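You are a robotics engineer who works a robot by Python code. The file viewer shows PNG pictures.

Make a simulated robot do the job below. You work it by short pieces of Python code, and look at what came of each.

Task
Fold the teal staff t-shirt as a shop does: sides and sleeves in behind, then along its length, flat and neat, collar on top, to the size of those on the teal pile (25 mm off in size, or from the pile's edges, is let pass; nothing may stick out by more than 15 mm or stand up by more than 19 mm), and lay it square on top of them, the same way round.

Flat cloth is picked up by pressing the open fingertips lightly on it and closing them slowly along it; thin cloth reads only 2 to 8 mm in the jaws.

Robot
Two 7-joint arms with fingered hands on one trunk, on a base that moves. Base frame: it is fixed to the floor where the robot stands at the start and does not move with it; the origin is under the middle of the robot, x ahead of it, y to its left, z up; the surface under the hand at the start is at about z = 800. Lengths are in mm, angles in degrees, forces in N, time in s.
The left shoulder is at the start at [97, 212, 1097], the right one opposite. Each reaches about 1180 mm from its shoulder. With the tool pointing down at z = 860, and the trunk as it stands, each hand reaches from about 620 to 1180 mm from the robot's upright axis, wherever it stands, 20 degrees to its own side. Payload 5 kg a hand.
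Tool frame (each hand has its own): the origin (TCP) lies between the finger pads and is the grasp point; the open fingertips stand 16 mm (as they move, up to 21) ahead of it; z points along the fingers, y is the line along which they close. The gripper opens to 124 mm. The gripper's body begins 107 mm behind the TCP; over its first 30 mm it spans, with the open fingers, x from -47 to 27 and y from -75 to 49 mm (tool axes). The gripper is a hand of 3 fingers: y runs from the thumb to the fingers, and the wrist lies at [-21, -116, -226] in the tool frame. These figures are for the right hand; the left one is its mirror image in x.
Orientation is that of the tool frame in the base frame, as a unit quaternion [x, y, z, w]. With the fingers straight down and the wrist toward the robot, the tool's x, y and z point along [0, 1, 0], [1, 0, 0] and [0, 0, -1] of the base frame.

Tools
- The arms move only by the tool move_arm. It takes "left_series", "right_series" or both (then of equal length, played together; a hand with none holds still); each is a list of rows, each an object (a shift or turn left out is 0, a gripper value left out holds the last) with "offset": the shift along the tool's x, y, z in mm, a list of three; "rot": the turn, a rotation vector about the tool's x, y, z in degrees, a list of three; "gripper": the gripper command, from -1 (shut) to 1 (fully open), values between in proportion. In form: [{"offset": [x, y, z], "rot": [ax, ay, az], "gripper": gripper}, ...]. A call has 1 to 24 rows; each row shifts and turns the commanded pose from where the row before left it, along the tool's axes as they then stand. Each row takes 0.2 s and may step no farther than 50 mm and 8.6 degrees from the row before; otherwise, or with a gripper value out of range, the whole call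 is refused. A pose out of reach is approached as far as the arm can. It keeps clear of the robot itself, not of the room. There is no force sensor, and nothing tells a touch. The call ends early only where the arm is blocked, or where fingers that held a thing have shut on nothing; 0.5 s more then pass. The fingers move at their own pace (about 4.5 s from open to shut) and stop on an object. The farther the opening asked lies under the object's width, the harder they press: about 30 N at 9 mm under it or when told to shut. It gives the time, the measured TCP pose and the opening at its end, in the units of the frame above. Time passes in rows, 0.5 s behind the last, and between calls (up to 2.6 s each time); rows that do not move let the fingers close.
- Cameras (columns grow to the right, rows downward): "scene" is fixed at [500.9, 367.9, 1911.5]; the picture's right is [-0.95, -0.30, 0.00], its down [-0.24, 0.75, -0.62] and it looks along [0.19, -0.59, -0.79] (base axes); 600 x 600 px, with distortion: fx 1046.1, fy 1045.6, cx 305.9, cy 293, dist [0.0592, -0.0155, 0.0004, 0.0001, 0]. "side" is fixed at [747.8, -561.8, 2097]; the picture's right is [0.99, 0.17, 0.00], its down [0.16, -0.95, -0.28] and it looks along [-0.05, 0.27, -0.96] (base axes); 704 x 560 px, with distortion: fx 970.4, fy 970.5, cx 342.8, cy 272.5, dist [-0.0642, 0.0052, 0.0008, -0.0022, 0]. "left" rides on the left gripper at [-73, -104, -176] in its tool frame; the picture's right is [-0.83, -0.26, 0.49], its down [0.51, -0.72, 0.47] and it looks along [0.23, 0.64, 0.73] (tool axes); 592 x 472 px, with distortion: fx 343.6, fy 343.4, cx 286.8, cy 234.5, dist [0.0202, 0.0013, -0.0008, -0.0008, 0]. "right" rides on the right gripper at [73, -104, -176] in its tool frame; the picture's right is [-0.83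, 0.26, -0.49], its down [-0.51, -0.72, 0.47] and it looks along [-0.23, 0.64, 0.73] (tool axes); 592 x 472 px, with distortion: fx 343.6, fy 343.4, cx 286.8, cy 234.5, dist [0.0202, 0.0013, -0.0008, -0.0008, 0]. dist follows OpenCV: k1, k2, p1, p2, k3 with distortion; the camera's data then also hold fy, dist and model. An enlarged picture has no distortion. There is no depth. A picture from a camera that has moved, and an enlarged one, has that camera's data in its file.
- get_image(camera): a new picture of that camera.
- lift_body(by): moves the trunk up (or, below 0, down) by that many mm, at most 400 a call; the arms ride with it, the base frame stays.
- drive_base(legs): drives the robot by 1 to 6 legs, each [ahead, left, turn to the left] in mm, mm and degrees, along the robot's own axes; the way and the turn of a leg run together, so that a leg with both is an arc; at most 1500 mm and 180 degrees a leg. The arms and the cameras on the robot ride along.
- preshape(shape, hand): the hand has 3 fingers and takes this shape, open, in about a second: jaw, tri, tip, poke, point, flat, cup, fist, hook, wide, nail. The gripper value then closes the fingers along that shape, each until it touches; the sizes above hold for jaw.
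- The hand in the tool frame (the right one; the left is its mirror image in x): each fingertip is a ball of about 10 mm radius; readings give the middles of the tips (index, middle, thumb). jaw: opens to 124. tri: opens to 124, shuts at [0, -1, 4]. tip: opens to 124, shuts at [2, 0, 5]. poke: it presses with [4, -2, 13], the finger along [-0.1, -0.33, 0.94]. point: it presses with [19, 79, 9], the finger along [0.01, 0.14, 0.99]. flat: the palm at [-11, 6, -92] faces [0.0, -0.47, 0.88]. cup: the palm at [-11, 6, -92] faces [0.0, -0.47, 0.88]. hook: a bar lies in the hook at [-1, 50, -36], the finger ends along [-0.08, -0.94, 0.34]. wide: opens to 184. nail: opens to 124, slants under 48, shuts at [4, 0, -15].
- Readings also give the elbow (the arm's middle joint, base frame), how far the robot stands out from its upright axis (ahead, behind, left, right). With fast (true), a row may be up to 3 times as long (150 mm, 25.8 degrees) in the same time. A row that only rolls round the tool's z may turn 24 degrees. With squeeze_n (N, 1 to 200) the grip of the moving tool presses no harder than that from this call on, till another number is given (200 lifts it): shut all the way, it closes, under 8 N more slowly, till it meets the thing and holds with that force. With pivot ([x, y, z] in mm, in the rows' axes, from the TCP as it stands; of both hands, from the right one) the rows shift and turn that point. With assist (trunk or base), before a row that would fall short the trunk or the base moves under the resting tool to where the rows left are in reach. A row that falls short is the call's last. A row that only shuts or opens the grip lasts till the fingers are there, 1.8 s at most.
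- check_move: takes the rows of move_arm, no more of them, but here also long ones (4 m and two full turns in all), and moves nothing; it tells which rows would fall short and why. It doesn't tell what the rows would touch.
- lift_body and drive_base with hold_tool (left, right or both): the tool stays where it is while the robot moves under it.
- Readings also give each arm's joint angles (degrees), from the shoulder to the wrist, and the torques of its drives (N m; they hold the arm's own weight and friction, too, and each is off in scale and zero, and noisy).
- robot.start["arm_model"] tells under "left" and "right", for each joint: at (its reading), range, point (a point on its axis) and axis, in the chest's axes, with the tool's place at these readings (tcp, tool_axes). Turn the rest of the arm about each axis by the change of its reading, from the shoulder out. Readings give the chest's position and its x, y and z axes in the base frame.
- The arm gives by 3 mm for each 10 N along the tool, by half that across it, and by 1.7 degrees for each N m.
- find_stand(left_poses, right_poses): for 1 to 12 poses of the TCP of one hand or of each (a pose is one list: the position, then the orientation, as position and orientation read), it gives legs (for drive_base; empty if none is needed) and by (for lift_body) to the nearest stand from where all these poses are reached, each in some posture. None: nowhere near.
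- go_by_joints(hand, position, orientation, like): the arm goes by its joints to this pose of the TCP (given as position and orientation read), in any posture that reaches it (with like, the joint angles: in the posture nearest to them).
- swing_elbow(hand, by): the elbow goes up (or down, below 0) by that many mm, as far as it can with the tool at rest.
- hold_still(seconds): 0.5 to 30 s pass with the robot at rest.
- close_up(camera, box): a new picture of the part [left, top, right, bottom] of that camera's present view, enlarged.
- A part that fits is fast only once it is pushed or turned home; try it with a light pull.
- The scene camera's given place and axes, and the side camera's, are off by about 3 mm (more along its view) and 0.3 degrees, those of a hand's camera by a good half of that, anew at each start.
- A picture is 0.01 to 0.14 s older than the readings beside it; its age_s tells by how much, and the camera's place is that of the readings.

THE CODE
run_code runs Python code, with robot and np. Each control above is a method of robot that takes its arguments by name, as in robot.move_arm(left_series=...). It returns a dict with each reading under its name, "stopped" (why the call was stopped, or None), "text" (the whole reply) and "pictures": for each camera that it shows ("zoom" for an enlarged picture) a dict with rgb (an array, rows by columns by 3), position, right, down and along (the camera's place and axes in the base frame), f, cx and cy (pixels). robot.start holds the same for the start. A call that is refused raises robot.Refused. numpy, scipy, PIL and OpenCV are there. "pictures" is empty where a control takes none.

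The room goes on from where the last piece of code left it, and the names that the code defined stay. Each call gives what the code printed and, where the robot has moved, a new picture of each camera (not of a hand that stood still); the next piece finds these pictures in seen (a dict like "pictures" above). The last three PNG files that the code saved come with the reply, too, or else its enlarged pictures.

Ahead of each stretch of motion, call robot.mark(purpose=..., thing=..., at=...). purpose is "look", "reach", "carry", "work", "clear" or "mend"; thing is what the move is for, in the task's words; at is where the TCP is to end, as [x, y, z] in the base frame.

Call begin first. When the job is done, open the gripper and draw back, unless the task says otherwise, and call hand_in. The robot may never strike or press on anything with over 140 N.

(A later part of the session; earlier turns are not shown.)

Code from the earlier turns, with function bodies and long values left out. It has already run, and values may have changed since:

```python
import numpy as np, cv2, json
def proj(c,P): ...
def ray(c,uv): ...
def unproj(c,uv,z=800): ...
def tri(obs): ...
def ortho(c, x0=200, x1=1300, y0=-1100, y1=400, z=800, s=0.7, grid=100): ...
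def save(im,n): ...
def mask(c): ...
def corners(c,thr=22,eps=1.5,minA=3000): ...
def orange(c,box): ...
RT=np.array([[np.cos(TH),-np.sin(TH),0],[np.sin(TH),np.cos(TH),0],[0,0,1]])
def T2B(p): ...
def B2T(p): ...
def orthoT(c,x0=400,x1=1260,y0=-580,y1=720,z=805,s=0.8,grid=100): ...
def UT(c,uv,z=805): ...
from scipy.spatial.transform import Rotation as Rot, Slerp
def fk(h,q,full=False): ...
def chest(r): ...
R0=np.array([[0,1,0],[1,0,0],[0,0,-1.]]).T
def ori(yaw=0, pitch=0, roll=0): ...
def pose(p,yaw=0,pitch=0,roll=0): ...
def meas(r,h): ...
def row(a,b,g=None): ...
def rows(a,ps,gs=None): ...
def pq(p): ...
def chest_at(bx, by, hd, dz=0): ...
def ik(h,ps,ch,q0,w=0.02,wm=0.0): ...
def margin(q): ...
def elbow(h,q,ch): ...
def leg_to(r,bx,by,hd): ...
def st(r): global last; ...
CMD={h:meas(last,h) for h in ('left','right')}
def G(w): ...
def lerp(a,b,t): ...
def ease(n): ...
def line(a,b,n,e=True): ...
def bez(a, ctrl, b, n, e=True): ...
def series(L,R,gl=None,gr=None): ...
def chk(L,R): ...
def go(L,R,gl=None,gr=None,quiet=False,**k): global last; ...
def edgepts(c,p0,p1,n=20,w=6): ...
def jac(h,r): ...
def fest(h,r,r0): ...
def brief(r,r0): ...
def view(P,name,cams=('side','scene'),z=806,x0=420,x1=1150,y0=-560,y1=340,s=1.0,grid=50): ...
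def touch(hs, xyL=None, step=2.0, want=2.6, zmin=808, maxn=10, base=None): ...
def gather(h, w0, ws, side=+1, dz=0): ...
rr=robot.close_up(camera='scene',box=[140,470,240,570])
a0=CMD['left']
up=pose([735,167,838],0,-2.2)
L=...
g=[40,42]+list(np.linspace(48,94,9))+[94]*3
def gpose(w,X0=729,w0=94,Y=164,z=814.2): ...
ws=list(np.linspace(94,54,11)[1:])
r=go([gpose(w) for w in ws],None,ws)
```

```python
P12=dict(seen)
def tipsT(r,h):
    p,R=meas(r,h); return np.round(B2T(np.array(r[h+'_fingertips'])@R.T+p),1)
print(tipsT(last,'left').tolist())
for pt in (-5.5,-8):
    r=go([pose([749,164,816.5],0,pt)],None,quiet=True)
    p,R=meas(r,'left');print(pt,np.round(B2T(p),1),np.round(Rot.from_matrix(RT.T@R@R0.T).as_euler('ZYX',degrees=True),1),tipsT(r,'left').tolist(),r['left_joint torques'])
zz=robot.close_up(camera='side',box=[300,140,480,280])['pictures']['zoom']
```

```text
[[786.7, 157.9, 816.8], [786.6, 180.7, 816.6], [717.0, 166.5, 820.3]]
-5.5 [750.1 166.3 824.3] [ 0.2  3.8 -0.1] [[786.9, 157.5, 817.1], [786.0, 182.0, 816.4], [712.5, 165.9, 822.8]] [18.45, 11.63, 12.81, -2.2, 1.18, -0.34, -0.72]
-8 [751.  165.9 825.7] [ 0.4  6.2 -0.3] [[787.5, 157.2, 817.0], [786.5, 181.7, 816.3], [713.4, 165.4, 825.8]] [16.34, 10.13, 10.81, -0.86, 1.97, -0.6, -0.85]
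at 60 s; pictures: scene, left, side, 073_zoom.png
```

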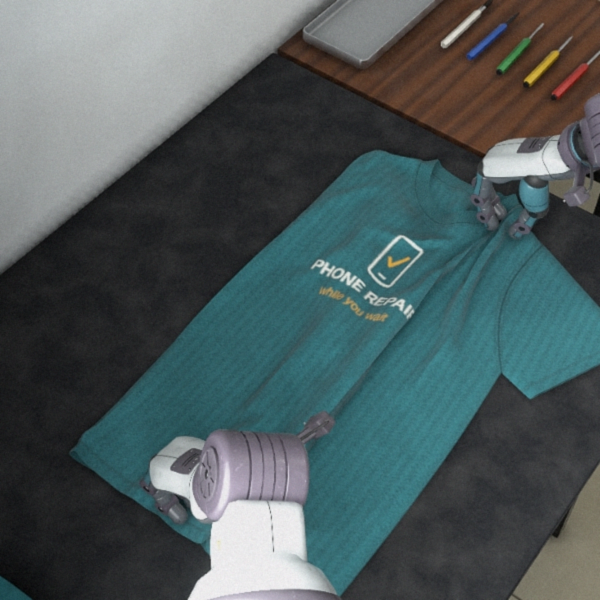

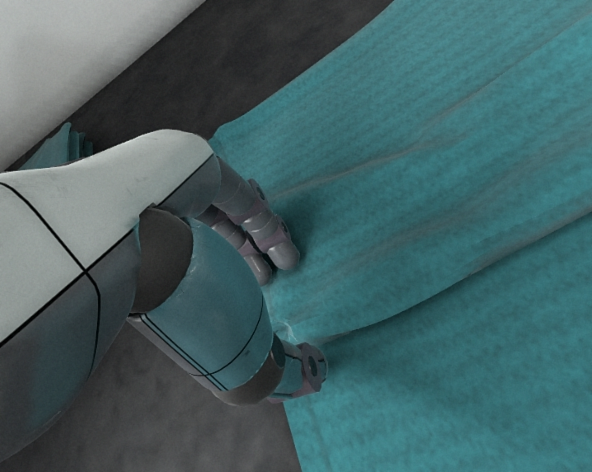

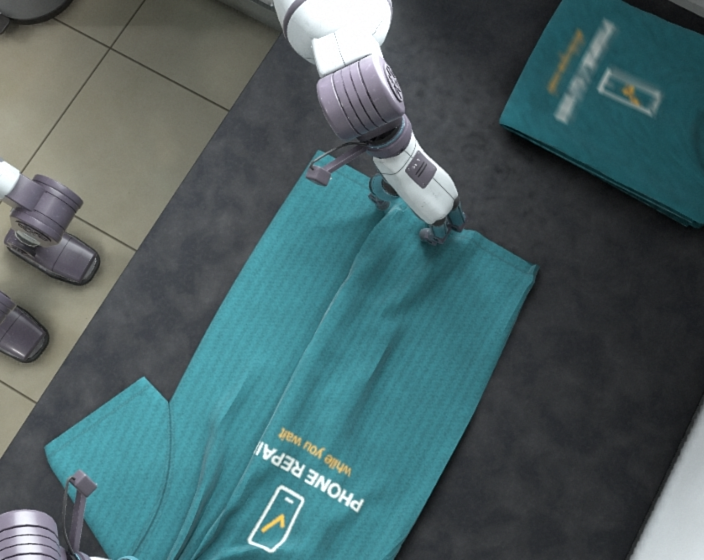

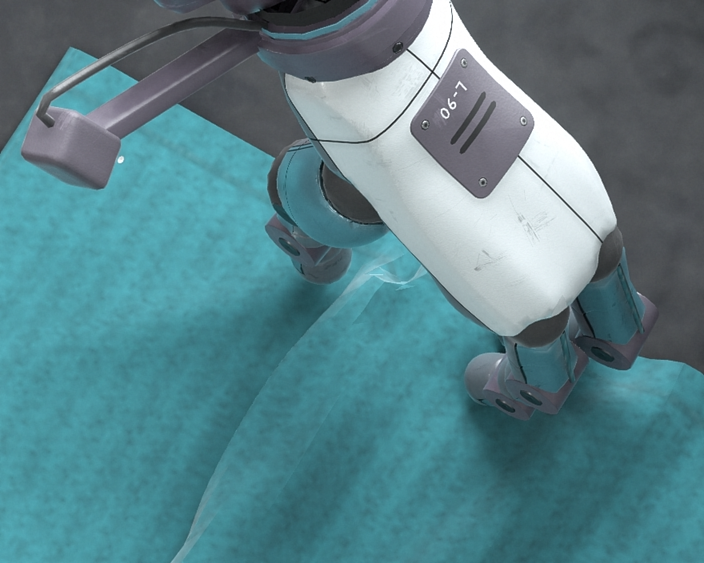

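```python
robot.mark(purpose='mend',thing='teal staff t-shirt, pinch the hem at the near fold line',at=T2B([688,170,819]).tolist())
L=bez(CMD['left'],[[749,164,850],[688,170,850]],pose([688,170,825],0,0.8),7)
r=go(L,None,59);print(tipsT(r,'left').tolist(),tipsT(r,'right').tolist())
r=touch(('left',),step=3,want=4.0,base={'left':1.0});st(r);print(tipsT(r,'left').tolist())
```

```text
t 61.9 stopped None base [1.0, -129.0] 0.0 chest z 1108.6
  left [687.4, 171.6, 825.6] ypr [0.1, -0.6, -0.1] w 57.7 q [92.0, 70.0, -58.0, 125.0, 51.0, -74.0, 55.0]
     tips [[-8.8, 39.9, 4.7], [15.1, 38.5, 5.7], [0.1, -40.0, 3.2]] tq [21.98, 13.95, 18.67, -0.36, -0.38, 1.52, -0.57]
  right [723.7, -423.8, 816.6] ypr [-0.2, 1.7, -0.1] w 15.9 q [108.0, 67.0, -76.0, 119.0, 54.0, -70.0, 56.0]
     tips [[8.9, 15.5, 4.5], [-15.7, 18.4, 4.1], [0.2, -16.7, 2.5]] tq [31.98, 7.82, 10.58, 2.3, -0.95, 0.24, 0.18]
  lag {'left': [-0.6, 1.6, 0.6], 'right': [-0.3, 0.2, 2.8]}
[[727.4, 162.9, 821.3], [726.0, 186.8, 820.3], [647.5, 171.6, 822.0]] [[739.1, -414.9, 811.6], [742.0, -439.5, 812.0], [707.0, -423.5, 814.6]]
{'left': (np.float64(822.0), np.float64(823.0), np.float64(-1.5))}
{'left': (np.float64(819.0), np.float64(820.8), np.float64(1.6))}
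{'left': (np.float64(816.0), np.float64(819.9), np.float64(3.7))}
{'left': (np.float64(814.6), np.float64(820.0), np.float64(9.2))}
t 64.3 stopped None base [1.0, -129.0] 0.0 chest z 1108.6
  left [687.5, 172.0, 820.0] ypr [-0.0, -0.9, -0.2] w 58.7 q [91.0, 70.0, -58.0, 125.0, 50.0, -73.0, 55.0]
     tips [[-8.3, 38.9, 4.7], [15.8, 39.0, 5.0], [0.1, -40.0, 3.2]] tq [18.2, 12.61, 12.64, -1.37, 0.54, 0.81, -0.54]
  right [723.4, -423.9, 816.7] ypr [-0.2, 1.7, -0.1] w 15.9 q [108.0, 67.0, -76.0, 119.0, 54.0, -70.0, 56.0]
     tips [[8.9, 15.5, 4.5], [-15.7, 18.4, 4.1], [0.2, -16.7, 2.5]] tq [31.94, 8.91, 10.37, 2.66, -0.88, 0.28, 0.38]
[[726.5, 163.7, 815.9], [726.6, 187.8, 815.5], [647.6, 172.1, 816.2]]
at 64 s; pictures: scene, left, side
```

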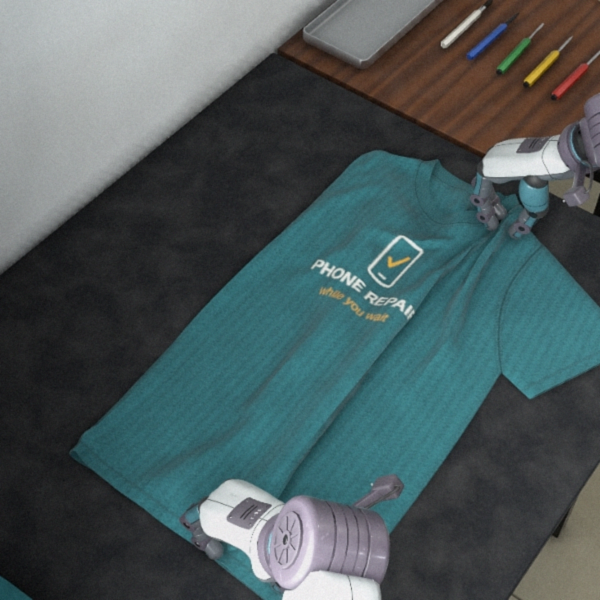

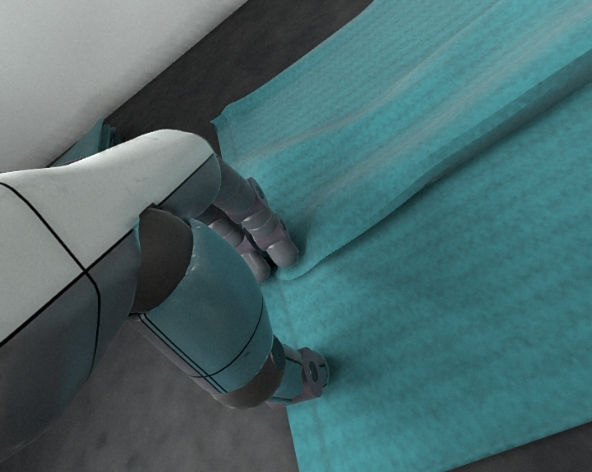

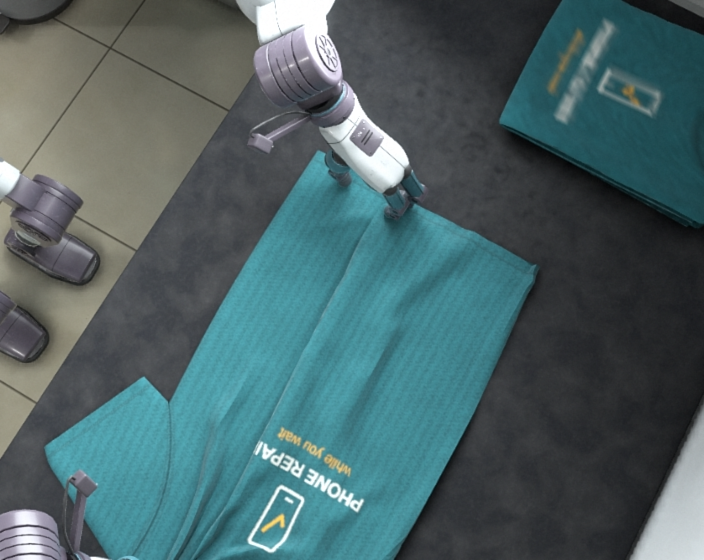

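```python
P13=dict(seen)
robot.mark(purpose='work',thing='teal staff t-shirt, pinch the near fold line',at=T2B([716,170,819]).tolist())
def gpose(w,X0=688,w0=59,Y=170,z=815): return pose([X0+(w0-w)/2,Y,z],0,min(5,np.degrees((2.3+0.8*(w0-w)/w0)/(w+21))))
ws=[59]+list(np.linspace(59,22,10)[1:])
r=go([gpose(w) for w in ws],None,ws);print(tipsT(r,'left').tolist())
zz=robot.close_up(camera='left',box=[200,180,420,420])['pictures']['zoom']
zz=robot.close_up(camera='scene',box=[160,490,290,600])['pictures']['zoom']
```

```text
t 66.8 stopped None base [1.0, -129.0] 0.0 chest z 1108.6
  left [706.6, 172.6, 817.8] ypr [-0.0, -3.7, 0.2] w 20.2 q [91.0, 69.0, -58.0, 124.0, 47.0, -71.0, 55.0]
     tips [[-8.8, 15.0, 2.8], [14.8, 17.8, 3.0], [-0.9, -7.8, 0.2]] tq [21.33, 14.76, 16.28, 0.53, -0.01, 1.03, -0.41]
  right [723.5, -423.9, 816.7] ypr [-0.2, 1.7, -0.1] w 15.9 q [108.0, 67.0, -76.0, 119.0, 54.0, -70.0, 56.0]
     tips [[8.9, 15.5, 4.5], [-15.7, 18.4, 4.1], [0.5, -16.5, 4.2]] tq [31.7, 7.63, 9.48, 3.59, -1.23, 0.44, 0.25]
  lag {'left': [0.1, 2.6, 2.8], 'right': [-0.5, 0.1, 2.9]}
[[721.7, 163.8, 815.9], [724.5, 187.4, 816.0], [698.8, 171.7, 817.1]]
at 67 s; pictures: scene, left, side, 082_zoom.png, 083_zoom.png
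```

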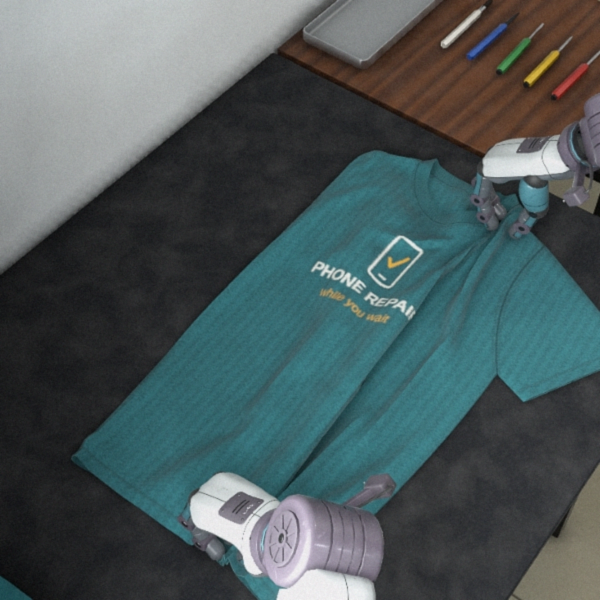

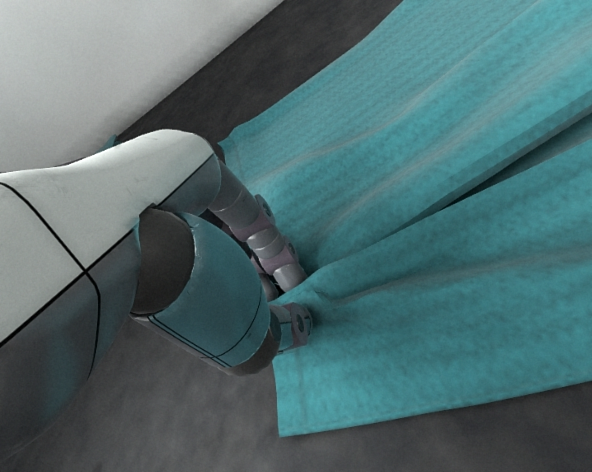

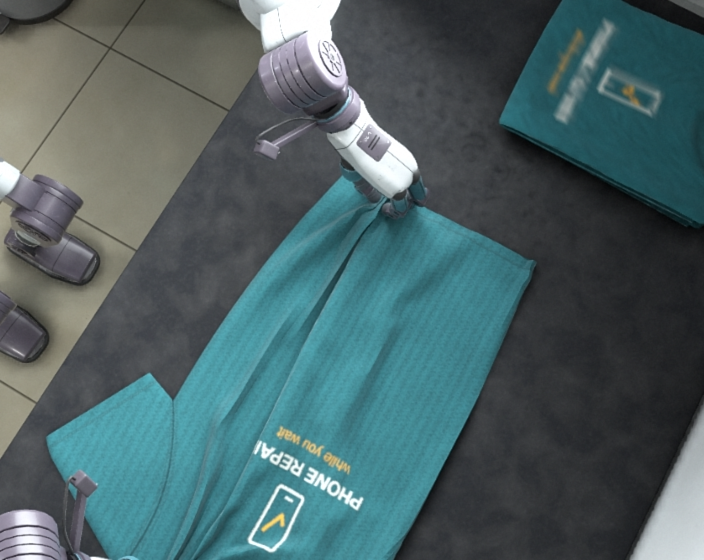

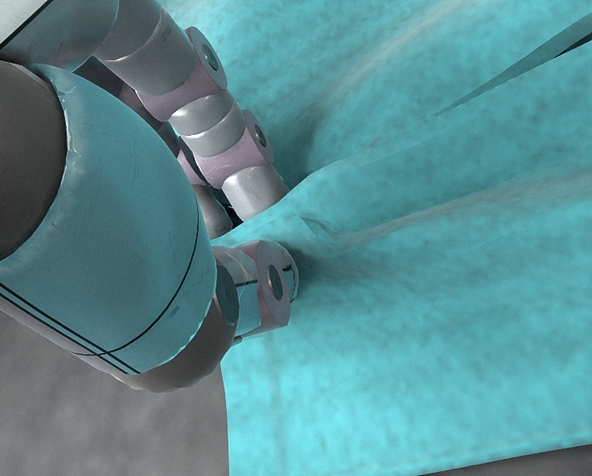

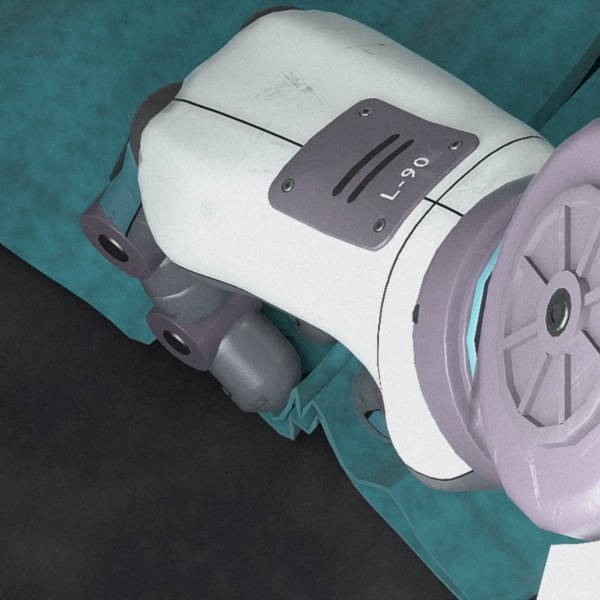

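```python
P14=dict(seen)
pl=pose([711,170,814.5],0,4.5); pr=pose([729,-424,813],0,3)
L=line(CMD['left'],pl,4,False)+[pl]*3; R=line(CMD['right'],pr,4,False)+[pr]*3
g=[16,10,4,0,0,0,0]
r=go(L,R,g,g)
robot.mark(purpose='work',thing='teal staff t-shirt, lift the near fold line',at=T2B([735,-426,910]).tolist())
L=line(pl,pose([725,172,912],0,5),7);R=line(pr,pose([735,-426,910],0,5),7)
r=go(L,R)
zz=robot.close_up(camera='scene',box=[130,440,330,600])['pictures']['zoom']
zz=robot.close_up(camera='left',box=[200,220,440,460])['pictures']['zoom']
```

```text
t 69.3 stopped None base [1.0, -129.0] 0.0 chest z 1108.6
  left [711.3, 171.0, 818.7] ypr [-0.1, -4.5, -0.1] w 6.9 q [90.0, 68.0, -58.0, 124.0, 46.0, -70.0, 55.0]
     tips [[-7.5, 12.8, 4.0], [16.0, 11.8, 3.4], [0.0, -7.5, 2.4]] tq [20.32, 16.03, 16.55, -3.09, 0.08, 0.38, -0.67]
  right [728.0, -423.0, 815.8] ypr [-0.1, -2.5, 0.0] w 9.9 q [106.0, 67.0, -75.0, 121.0, 49.0, -68.0, 59.0]
     tips [[8.2, 13.6, 4.5], [-15.1, 12.5, 2.0], [0.6, -9.3, 2.3]] tq [33.67, 9.49, 10.78, 4.1, -1.27, 0.24, 0.35]
  lag {'left': [0.3, 1.0, 4.2], 'right': [-1.0, 1.0, 2.8]}
t 71.2 stopped None base [1.0, -129.0] 0.0 chest z 1107.6
  left [725.5, 173.8, 911.8] ypr [-0.1, -4.9, 0.2] w 6.4 q [99.0, 67.0, -54.0, 122.0, 54.0, -78.0, 51.0]
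     tips [[-9.8, 11.1, 3.6], [14.1, 11.9, 2.9], [-0.6, -8.1, 1.9]] tq [26.72, 11.78, 18.88, -1.91, -0.71, 1.51, -0.37]
  right [735.3, -425.0, 911.4] ypr [-0.1, -4.3, 0.2] w 9.7 q [114.0, 68.0, -72.0, 121.0, 57.0, -74.0, 55.0]
     tips [[8.2, 13.6, 4.5], [-15.1, 12.5, 2.0], [0.6, -9.3, 2.3]] tq [34.0, 5.44, 11.4, 1.33, -1.75, 0.57, 0.41]
  lag {'left': [0.5, 1.8, -0.2], 'right': [0.3, 1.0, 1.4]}
at 72 s; pictures: scene, right, left, side, 087_zoom.png, 088_zoom.png
```

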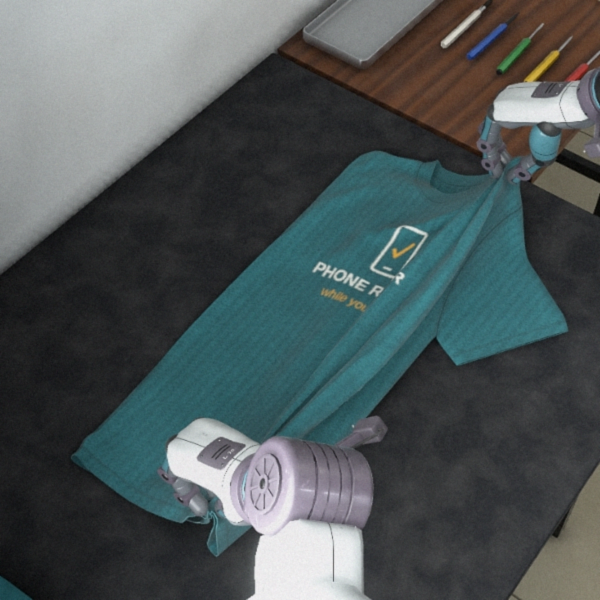

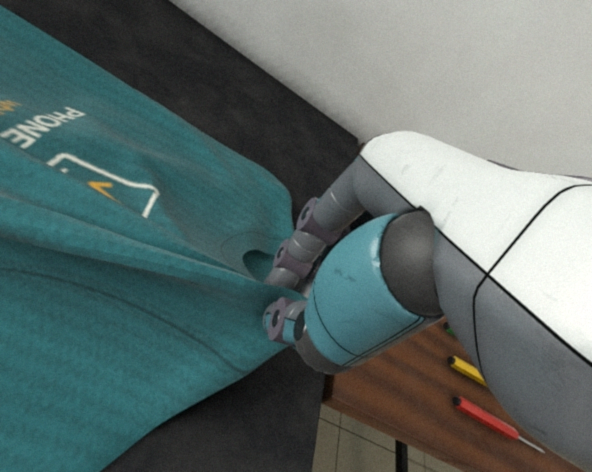

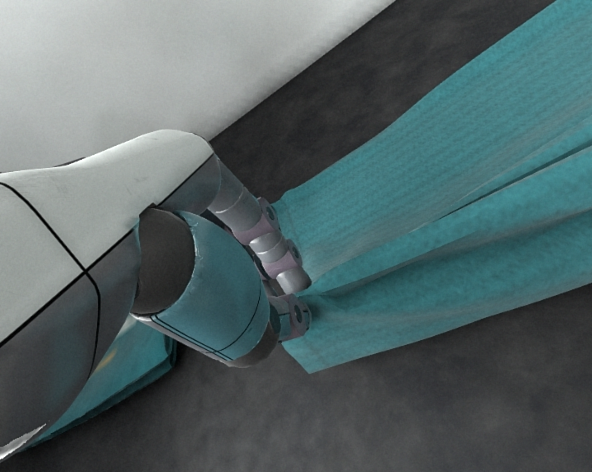

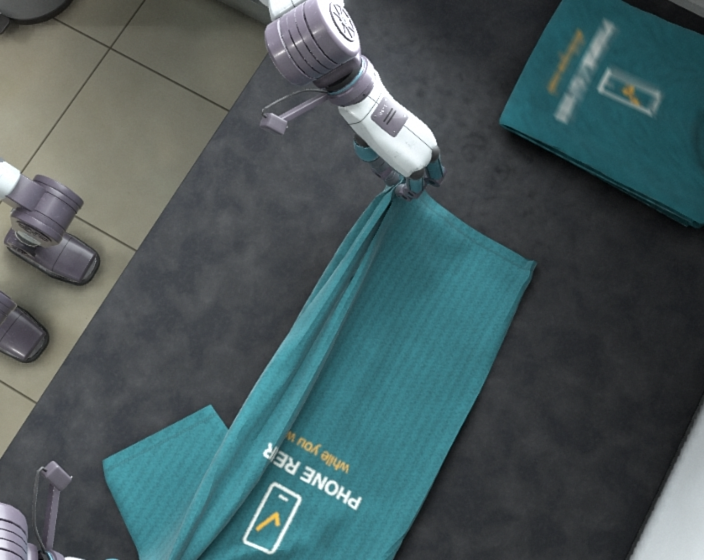

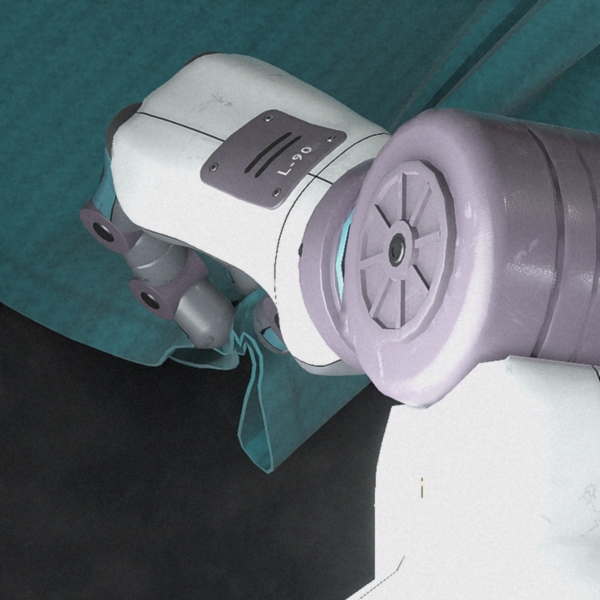

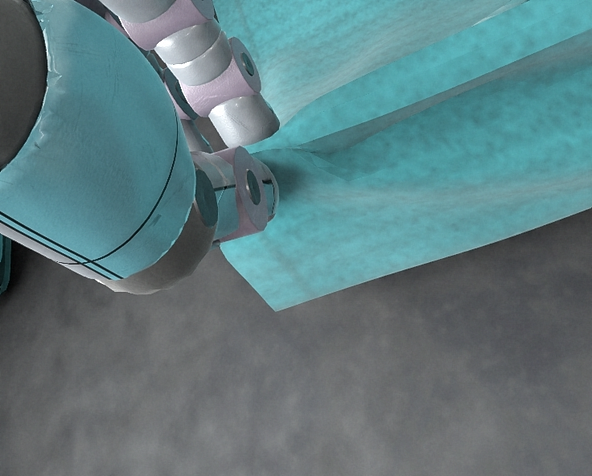

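```python
P15=dict(seen)
ch=chest_at(1,-129,0)
for h,Y in (('left',200),('right',-400)):
    q=np.array(last[h+'_joint angles'])
    for X,Z,pt in ((700,1100,15),(640,1300,30),(600,1340,20),(600,1340,35),(600,1340,50),(560,1340,30),(560,1340,45),(800,1100,20),(1050,830,20),(1050,830,0)):
        q1,e=ik(h,pose([X,Y,Z],0,pt),ch,q,w=0.005,wm=1.)
        print(h,X,Z,pt,np.round(q1).tolist(),round(margin(q1)),round(e,1),np.round(elbow(h,q1,ch)).tolist())
```

```text
left 700 1100 15 [118.0, 72.0, -54.0, 125.0, 64.0, -81.0, 49.0] 19 0.0 [275.0, 528.0, 1095.0]
left 640 1300 30 [133.0, 70.0, -45.0, 124.0, 68.0, -89.0, 47.0] 20 0.0 [284.0, 522.0, 1146.0]
left 600 1340 20 [146.0, 66.0, -51.0, 117.0, 79.0, -101.0, 46.0] 14 0.0 [299.0, 507.0, 1194.0]
left 600 1340 35 [135.0, 71.0, -41.0, 127.0, 69.0, -91.0, 48.0] 17 0.0 [272.0, 526.0, 1154.0]
left 600 1340 50 [122.0, 77.0, -32.0, 135.0, 57.0, -78.0, 53.0] 9 0.0 [228.0, 544.0, 1119.0]
left 560 1340 30 [141.0, 71.0, -42.0, 127.0, 77.0, -97.0, 49.0] 17 0.0 [263.0, 527.0, 1168.0]
left 560 1340 45 [128.0, 77.0, -32.0, 136.0, 66.0, -84.0, 52.0] 8 0.0 [221.0, 545.0, 1131.0]
left 800 1100 20 [115.0, 64.0, -54.0, 114.0, 56.0, -76.0, 45.0] 30 0.0 [332.0, 501.0, 1076.0]
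left 1050 830 20 [101.0, 41.0, -59.0, 73.0, 40.0, -47.0, 35.0] 64 0.0 [451.0, 376.0, 957.0]
left 1050 830 0 [113.0, 34.0, -68.0, 55.0, 61.0, -61.0, 21.0] 53 0.0 [505.0, 325.0, 1019.0]
right 700 1100 15 [127.0, 67.0, -64.0, 127.0, 63.0, -84.0, 57.0] 17 0.0 [314.0, -769.0, 1117.0]
right 640 1300 30 [139.0, 64.0, -52.0, 126.0, 66.0, -92.0, 54.0] 18 0.0 [318.0, -760.0, 1173.0]
right 600 1340 20 [150.0, 61.0, -55.0, 119.0, 79.0, -102.0, 53.0] 13 0.0 [326.0, -744.0, 1222.0]
right 600 1340 35 [142.0, 65.0, -48.0, 129.0, 67.0, -94.0, 55.0] 15 0.0 [309.0, -763.0, 1184.0]
right 600 1340 50 [133.0, 70.0, -43.0, 138.0, 53.0, -85.0, 59.0] 6 0.0 [283.0, -781.0, 1147.0]
right 560 1340 30 [147.0, 65.0, -49.0, 129.0, 75.0, -100.0, 56.0] 15 0.0 [299.0, -764.0, 1200.0]
right 560 1340 45 [138.0, 70.0, -42.0, 138.0, 63.0, -91.0, 59.0] 6 0.0 [275.0, -781.0, 1163.0]
right 800 1100 20 [123.0, 61.0, -64.0, 116.0, 54.0, -77.0, 53.0] 28 0.0 [361.0, -742.0, 1102.0]
right 1050 830 20 [108.0, 40.0, -71.0, 74.0, 38.0, -47.0, 46.0] 62 0.0 [470.0, -623.0, 988.0]
right 1050 830 0 [114.0, 32.0, -71.0, 58.0, 59.0, -62.0, 27.0] 53 0.0 [516.0, -564.0, 1023.0]
at 72 s; pictures: none, as the robot has not moved
```

```python
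YL,YR=198,-404
L=bez(CMD['left'],[[745,180,1100],[680,YL,1280]],pose([590,YL,1335],0,32),20)
R=bez(CMD['right'],[[750,-420,1100],[680,YR,1280]],pose([590,YR,1335],0,32),20)
t=chk(L,R)
if 'every row' in t:
    robot.mark(purpose='work',thing='teal staff t-shirt, lift to turn it onto its front',at=R[-1][0].tolist())
    r=go(L,R)
```

```text
every row is in reach
left fingertips at the last pose, as now bent (base frame): [[632.0, -31.0, 1338.0], [639.0, -7.0, 1339.0], [618.0, -17.0, 1329.0]]
right fingertips at the last pose, as now bent (base frame): [[433.0, -581.0, 1340.0], [424.0, -603.0, 1341.0], [411.0, -581.0, 1330.0]]
t 76.5 stopped None base [1.0, -129.0] 0.0 chest z 1107.8
  left [590.1, 198.7, 1334.6] ypr [-0.3, -31.7, 0.2] w 4.6 q [132.0, 68.0, -35.0, 126.0, 71.0, -97.0, 46.0]
     tips [[-7.8, 12.8, 4.9], [14.1, 11.5, 4.2], [-0.8, -7.4, 2.1]] tq [17.44, -0.97, 12.14, -10.42, -1.24, 1.8, -0.36]
  right [592.6, -403.9, 1336.8] ypr [-0.1, -31.6, 0.1] w 8.1 q [146.0, 66.0, -52.0, 128.0, 71.0, -95.0, 55.0]
     tips [[9.0, 12.9, 4.3], [-14.9, 12.7, 4.5], [1.5, -7.7, 2.1]] tq [24.78, -9.6, 5.99, -10.15, -2.32, 0.79, 0.47]
  lag {'left': [0.1, 0.7, -0.4], 'right': [2.6, 0.1, 1.8]}
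at 77 s; pictures: scene, right, left, side
```

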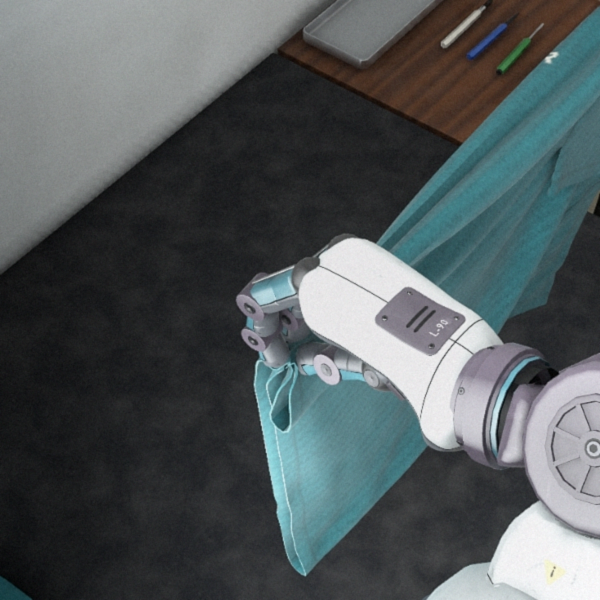

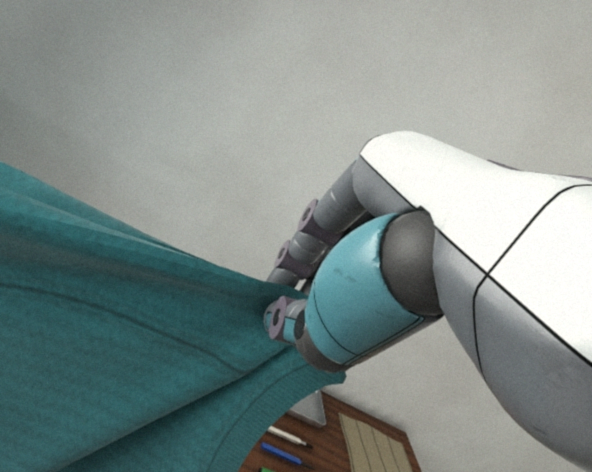

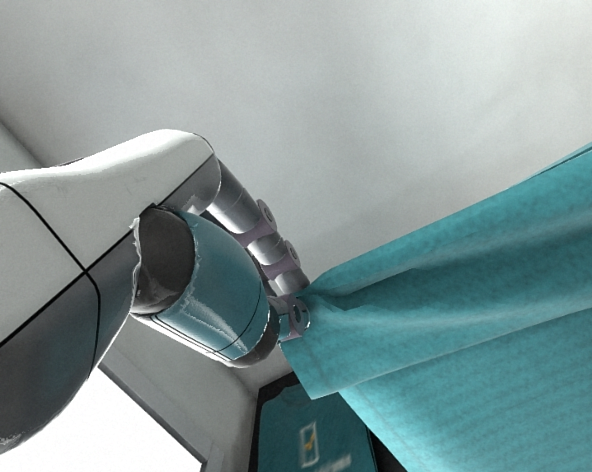

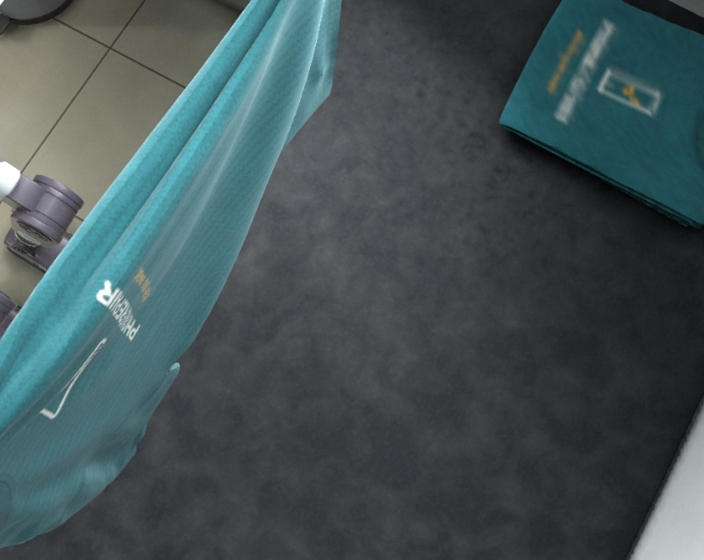

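```python
P16=dict(seen)
zpl=robot.close_up(camera='left',box=[235,360,385,472])['pictures']['zoom']
za=robot.close_up(camera='scene',box=[420,140,600,360])['pictures']['zoom']
zb=robot.close_up(camera='side',box=[0,330,260,560])['pictures']['zoom']
p,e=tri([(P16['scene'],(305,575)),(P16['side'],(331,93))]);print('hem far corner',B2T(p),e)
p,e=tri([(P16['scene'],(546,305)),(P16['side'],(135,455))]);print('tip?',B2T(p),e)
```

```text
hem far corner [595.7912397  206.45688948 969.88379213] [array([-7.2, -0.4]), array([-5.3,  0.5])]
tip? [ 604.84025354 -303.54770799  854.13308146] [array([-4.5,  0.3]), array([-4.5,  0.1])]
at 78 s; pictures: 093_zoom.png, 094_zoom.png, 095_zoom.png
```

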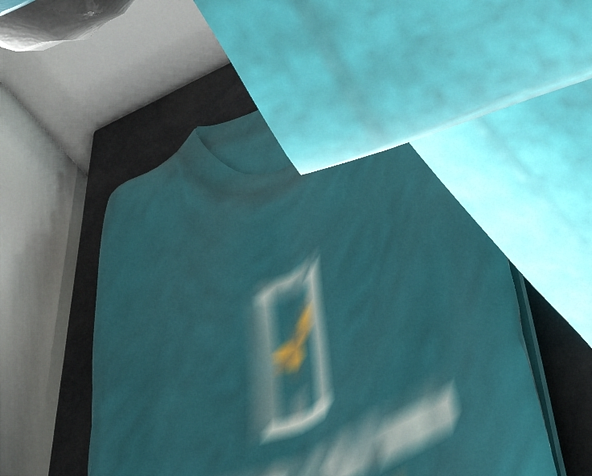

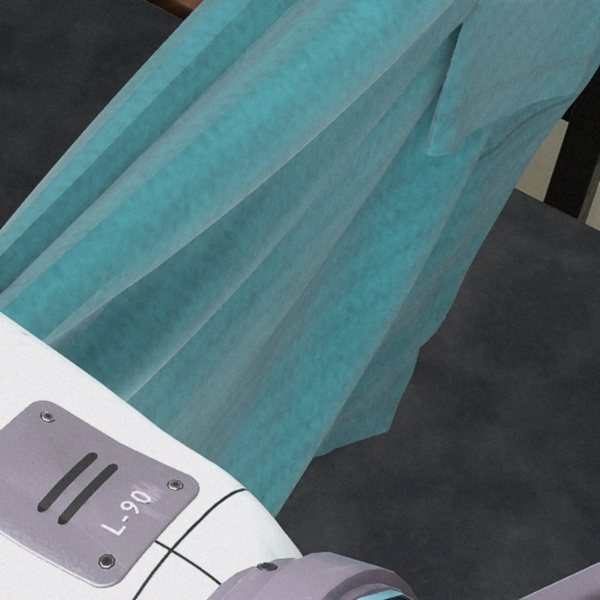

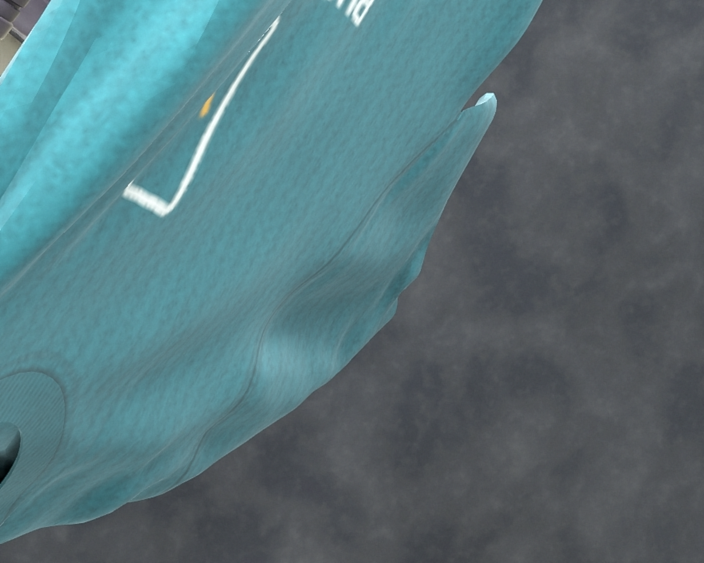

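```python
from scipy.interpolate import PchipInterpolator
def path(a,way,n,e=True):
    # way: list of poses; smooth curve through them, about even speed
    ps=[a]+list(way); X=np.array([p[0] for p in ps]); d=np.r_[0,np.cumsum(np.linalg.norm(np.diff(X,axis=0),axis=1)+1e-3)]; d/=d[-1]
    f=PchipInterpolator(d,X); sl=Slerp(d,Rot.from_matrix([p[1] for p in ps]))
    return [(f(t),sl(min(t,1.)).as_matrix()) for t in (ease(n) if e else np.arange(1,n+1)/n)]
def path2(wl,wr,n,e=True):
    # both hands on the same clock
    out=[];A=[[CMD['left']]+wl,[CMD['right']]+wr]
    d=np.r_[0,np.cumsum(sum(np.linalg.norm(np.diff(np.array([p[0] for p in ps]),axis=0),axis=1) for ps in A)+1e-3)]; d/=d[-1]
    for ps in A:
        f=PchipInterpolator(d,np.array([p[0] for p in ps])); sl=Slerp(d,Rot.from_matrix([p[1] for p in ps]))
        out.append([(f(t),sl(min(t,1.)).as_matrix()) for t in (ease(n) if e else np.arange(1,n+1)/n)])
    return out
YL,YR=200,-405
W=[(566,1308,31),(590,1275,30),(800,1075,18),(1000,880,4),(1035,845,0),(1068,830,-3)]
wl=[pose([x+15*min(1,i/3),YL,z],0,p) for i,(x,z,p) in enumerate(W)];wr=[pose([x,YR,z-3*min(1,i/3)],0,p) for i,(x,z,p) in enumerate(W)]
L,R=path2(wl,wr,24)
t=chk(L,R)
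if 'every row' in t:
    robot.mark(purpose='work',thing='teal staff t-shirt, lay it face down with the first side folded on its back',at=R[-1][0].tolist())
    r=go(L,R)
```

```text
every row is in reach
left fingertips at the last pose, as now bent (base frame): [[1095.0, -196.0, 824.0], [1102.0, -175.0, 825.0], [1079.0, -183.0, 828.0]]
right fingertips at the last pose, as now bent (base frame): [[877.0, -745.0, 821.0], [869.0, -767.0, 821.0], [855.0, -745.0, 824.0]]
t 84.4 stopped None base [1.0, -129.0] 0.0 chest z 1108.9
  left [1083.6, 201.8, 829.6] ypr [-0.1, 2.9, 0.2] w 3.5 q [114.0, 25.0, -59.0, 38.0, 57.0, -63.0, 9.0]
     tips [[-6.8, 12.0, 5.3], [14.5, 9.8, 3.0], [0.8, -7.6, 1.4]] tq [50.52, 2.09, 13.08, 3.65, 0.24, 1.66, -0.56]
  right [1068.2, -404.4, 825.3] ypr [0.2, 3.2, 0.2] w 7.8 q [117.0, 27.0, -74.0, 47.0, 65.0, -62.0, 21.0]
     tips [[9.0, 12.9, 4.3], [-15.4, 13.3, 2.6], [0.8, -8.7, 2.2]] tq [59.68, 3.13, 7.59, 6.26, -0.63, 0.86, 0.3]
  lag {'left': [0.6, 1.8, -0.4], 'right': [0.2, 0.6, -1.7]}
at 84 s; pictures: scene, right, left, side
```

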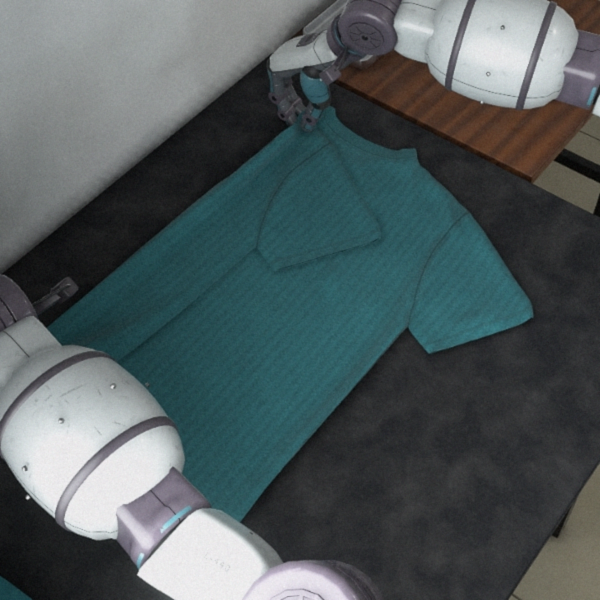

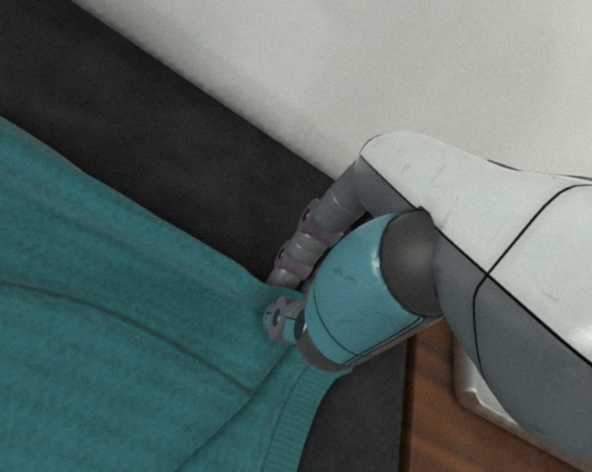

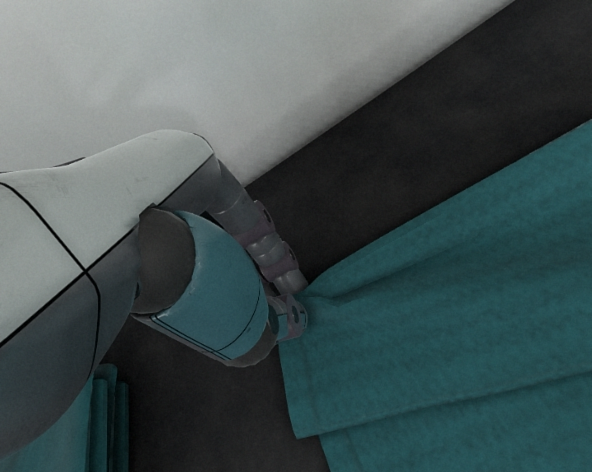

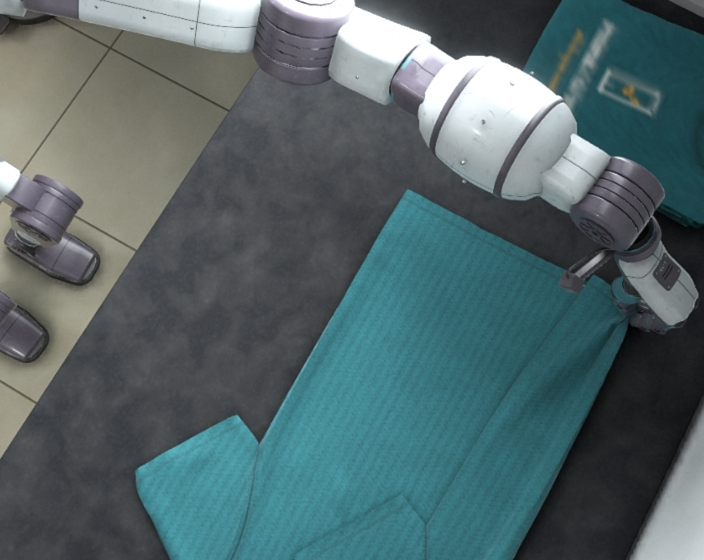

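```python
P17=dict(seen)
view(P17,'v',x0=500,x1=1200,y0=-540,y1=340)
save(np.hstack([orthoT(P17['left'],900,1200,-50,300,806,1.5,50),orthoT(P17['right'],900,1200,-520,-170,806,1.5,50)]),'h.png')
```

```text
at 84 s; pictures: v_side.png, v_scene.png, h.png
```

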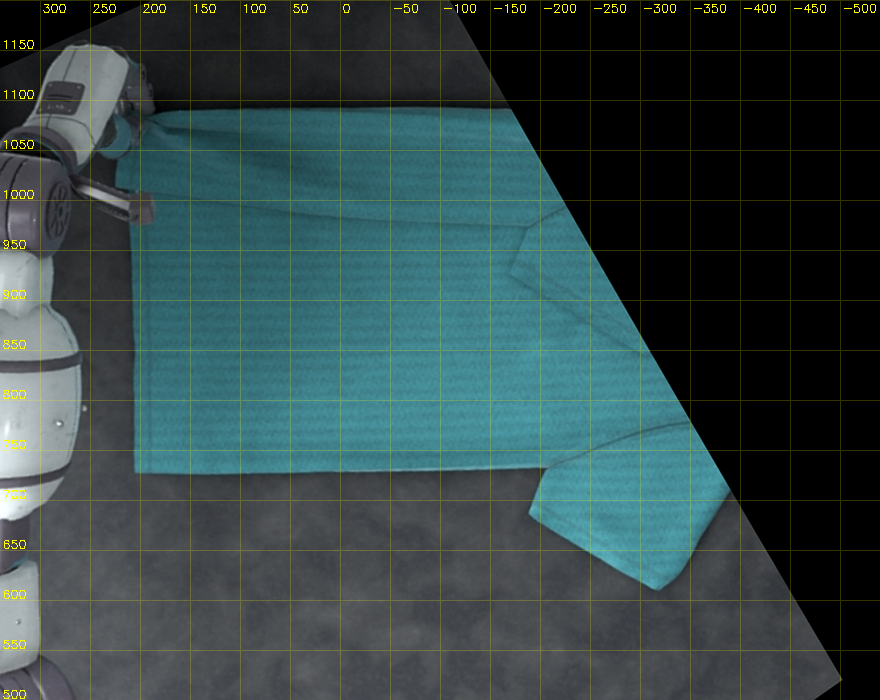

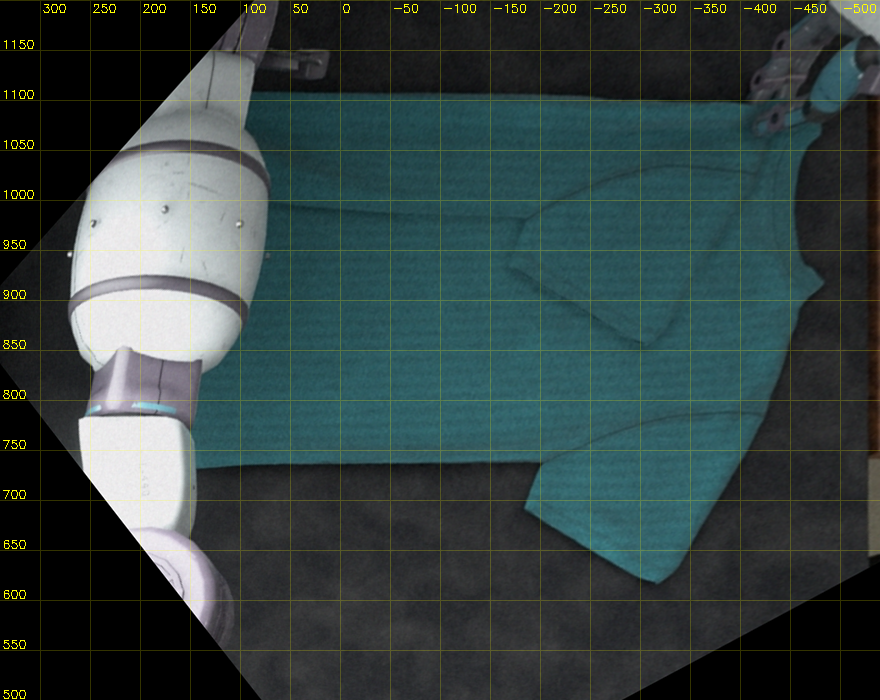

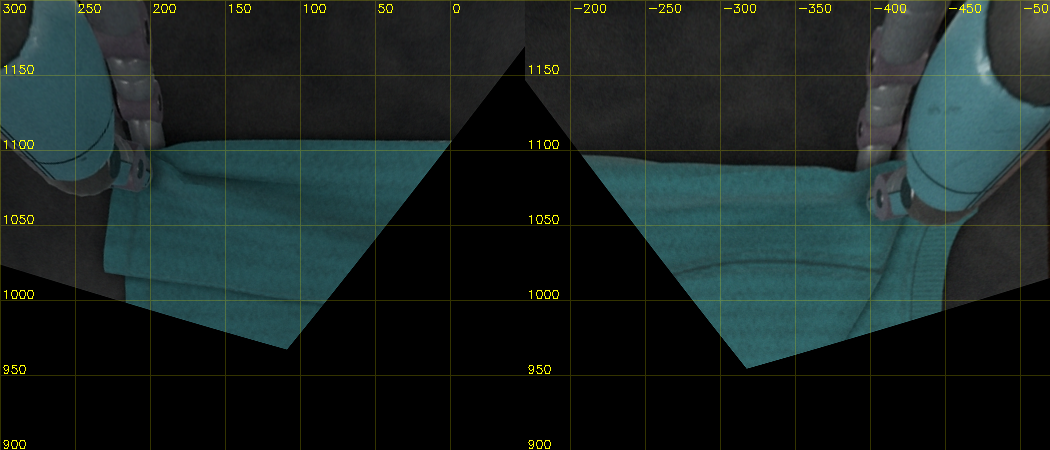

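```python
def rel(h,d,pitch=None):
    p,R=CMD[h]; return (p+T2B(d),R if pitch is None else ori(0,pitch))
out={}
for h in ('left','right'):
    a=CMD[h]
    out[h]=[a]+line(a,rel(h,[14,0,0],2),5,False)+line(rel(h,[14,0,0],2),rel(h,[36,0,2],8),4,False)+line(rel(h,[36,0,2],8),rel(h,[36,0,45],12),3,False)+line(rel(h,[36,0,45],12),rel(h,[-20,0,110],12),3)
g=[10,14,18,22,26,30,32,32,32,32,32,34,36,38,40,42]
t=chk(out['left'],out['right'])
if 'every row' in t:
    robot.mark(purpose='clear',thing='teal staff t-shirt, first side fold',at=out['right'][-1][0].tolist())
    r=go(out['left'],out['right'],g,g)
```

```text
every row is in reach
left fingertips at the last pose, as now bent (base frame): [[1077.0, -189.0, 937.0], [1082.0, -167.0, 939.0], [1062.0, -175.0, 936.0]]
right fingertips at the last pose, as now bent (base frame): [[860.0, -739.0, 934.0], [852.0, -761.0, 935.0], [837.0, -738.0, 932.0]]
t 89.3 stopped None base [1.0, -129.0] 0.0 chest z 1108.3
  left [1063.5, 201.7, 940.8] ypr [-0.0, -12.0, 0.0] w 38.9 q [112.0, 37.0, -57.0, 64.0, 51.0, -61.0, 23.0]
     tips [[-8.7, 30.5, 4.8], [16.0, 30.8, 5.6], [0.1, -32.1, 4.0]] tq [44.57, 5.41, 16.75, 3.12, 0.09, 2.14, -0.43]
  right [1048.1, -404.9, 936.5] ypr [-0.0, -11.5, 0.1] w 42.1 q [119.0, 38.0, -74.0, 70.0, 55.0, -58.0, 35.0]
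     tips [[8.7, 30.7, 4.1], [-15.9, 31.1, 5.0], [0.0, -32.1, 4.1]] tq [56.3, 1.04, 10.94, 4.24, -0.84, 1.03, 0.41]
  lag {'left': [0.5, 1.7, 0.8], 'right': [0.1, 0.1, -0.5]}
at 89 s; pictures: scene, right, left, side
```

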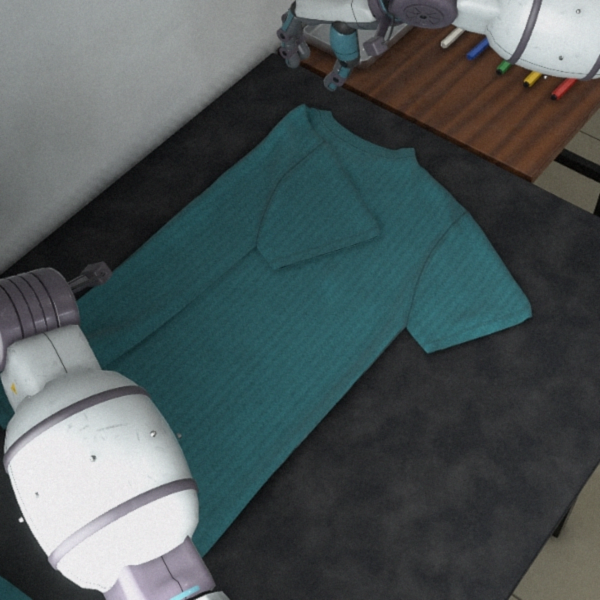

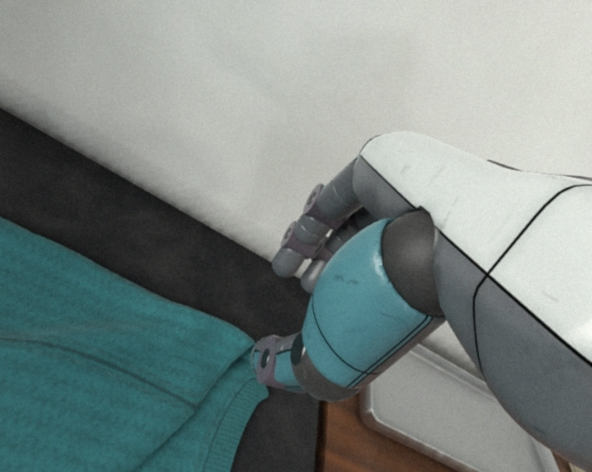

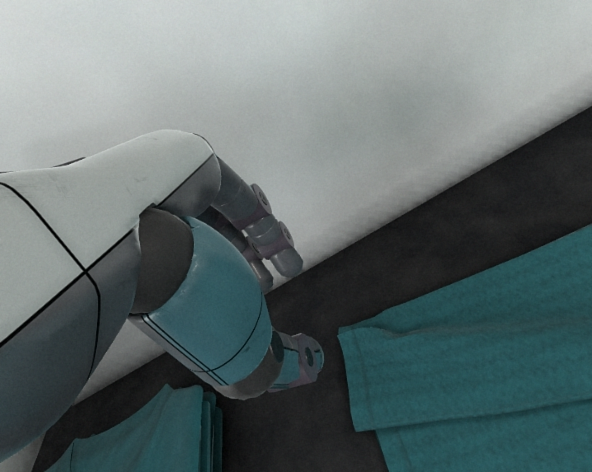

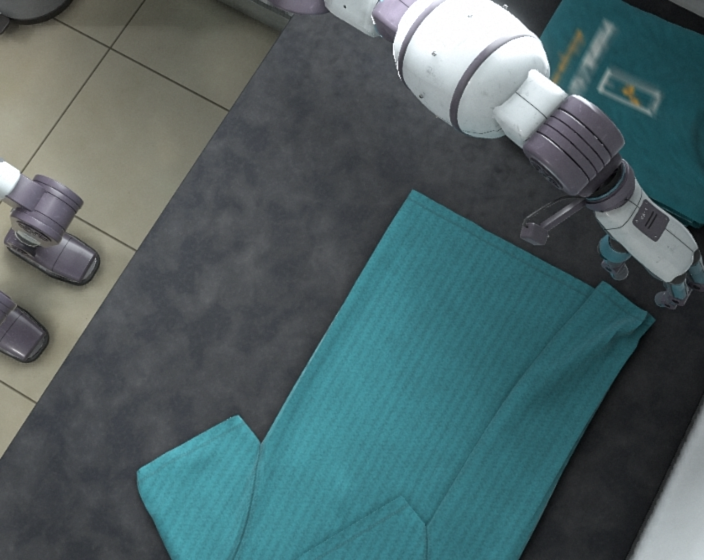

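```python
P18=dict(seen)
view(P18,'v',x0=500,x1=1200,y0=-540,y1=340)
z1_=robot.close_up(camera='left',box=[320,230,592,472])['pictures']['zoom']
z2_=robot.close_up(camera='scene',box=[220,80,420,280])['pictures']['zoom']
z3_=robot.close_up(camera='side',box=[480,260,680,460])['pictures']['zoom']
zpl2=robot.close_up(camera='left',box=[20,340,250,472])['pictures']['zoom']
def mosaic(ims,h=470):
    return np.hstack([cv2.resize(np.ascontiguousarray(i),(int(i.shape[1]*h/i.shape[0]),h),interpolation=cv2.INTER_AREA) for i in ims])
def enh(im,g=1.0):
    f=im.astype(float); m=np.percentile(f,99); return np.clip(255*(f/m)**g,0,255).astype(np.uint8)
save(mosaic([enh(z['rgb']) for z in (z1_,z2_,z3_)]),'z.png')
```

```text
at 89 s; pictures: v_side.png, v_scene.png, z.png
```

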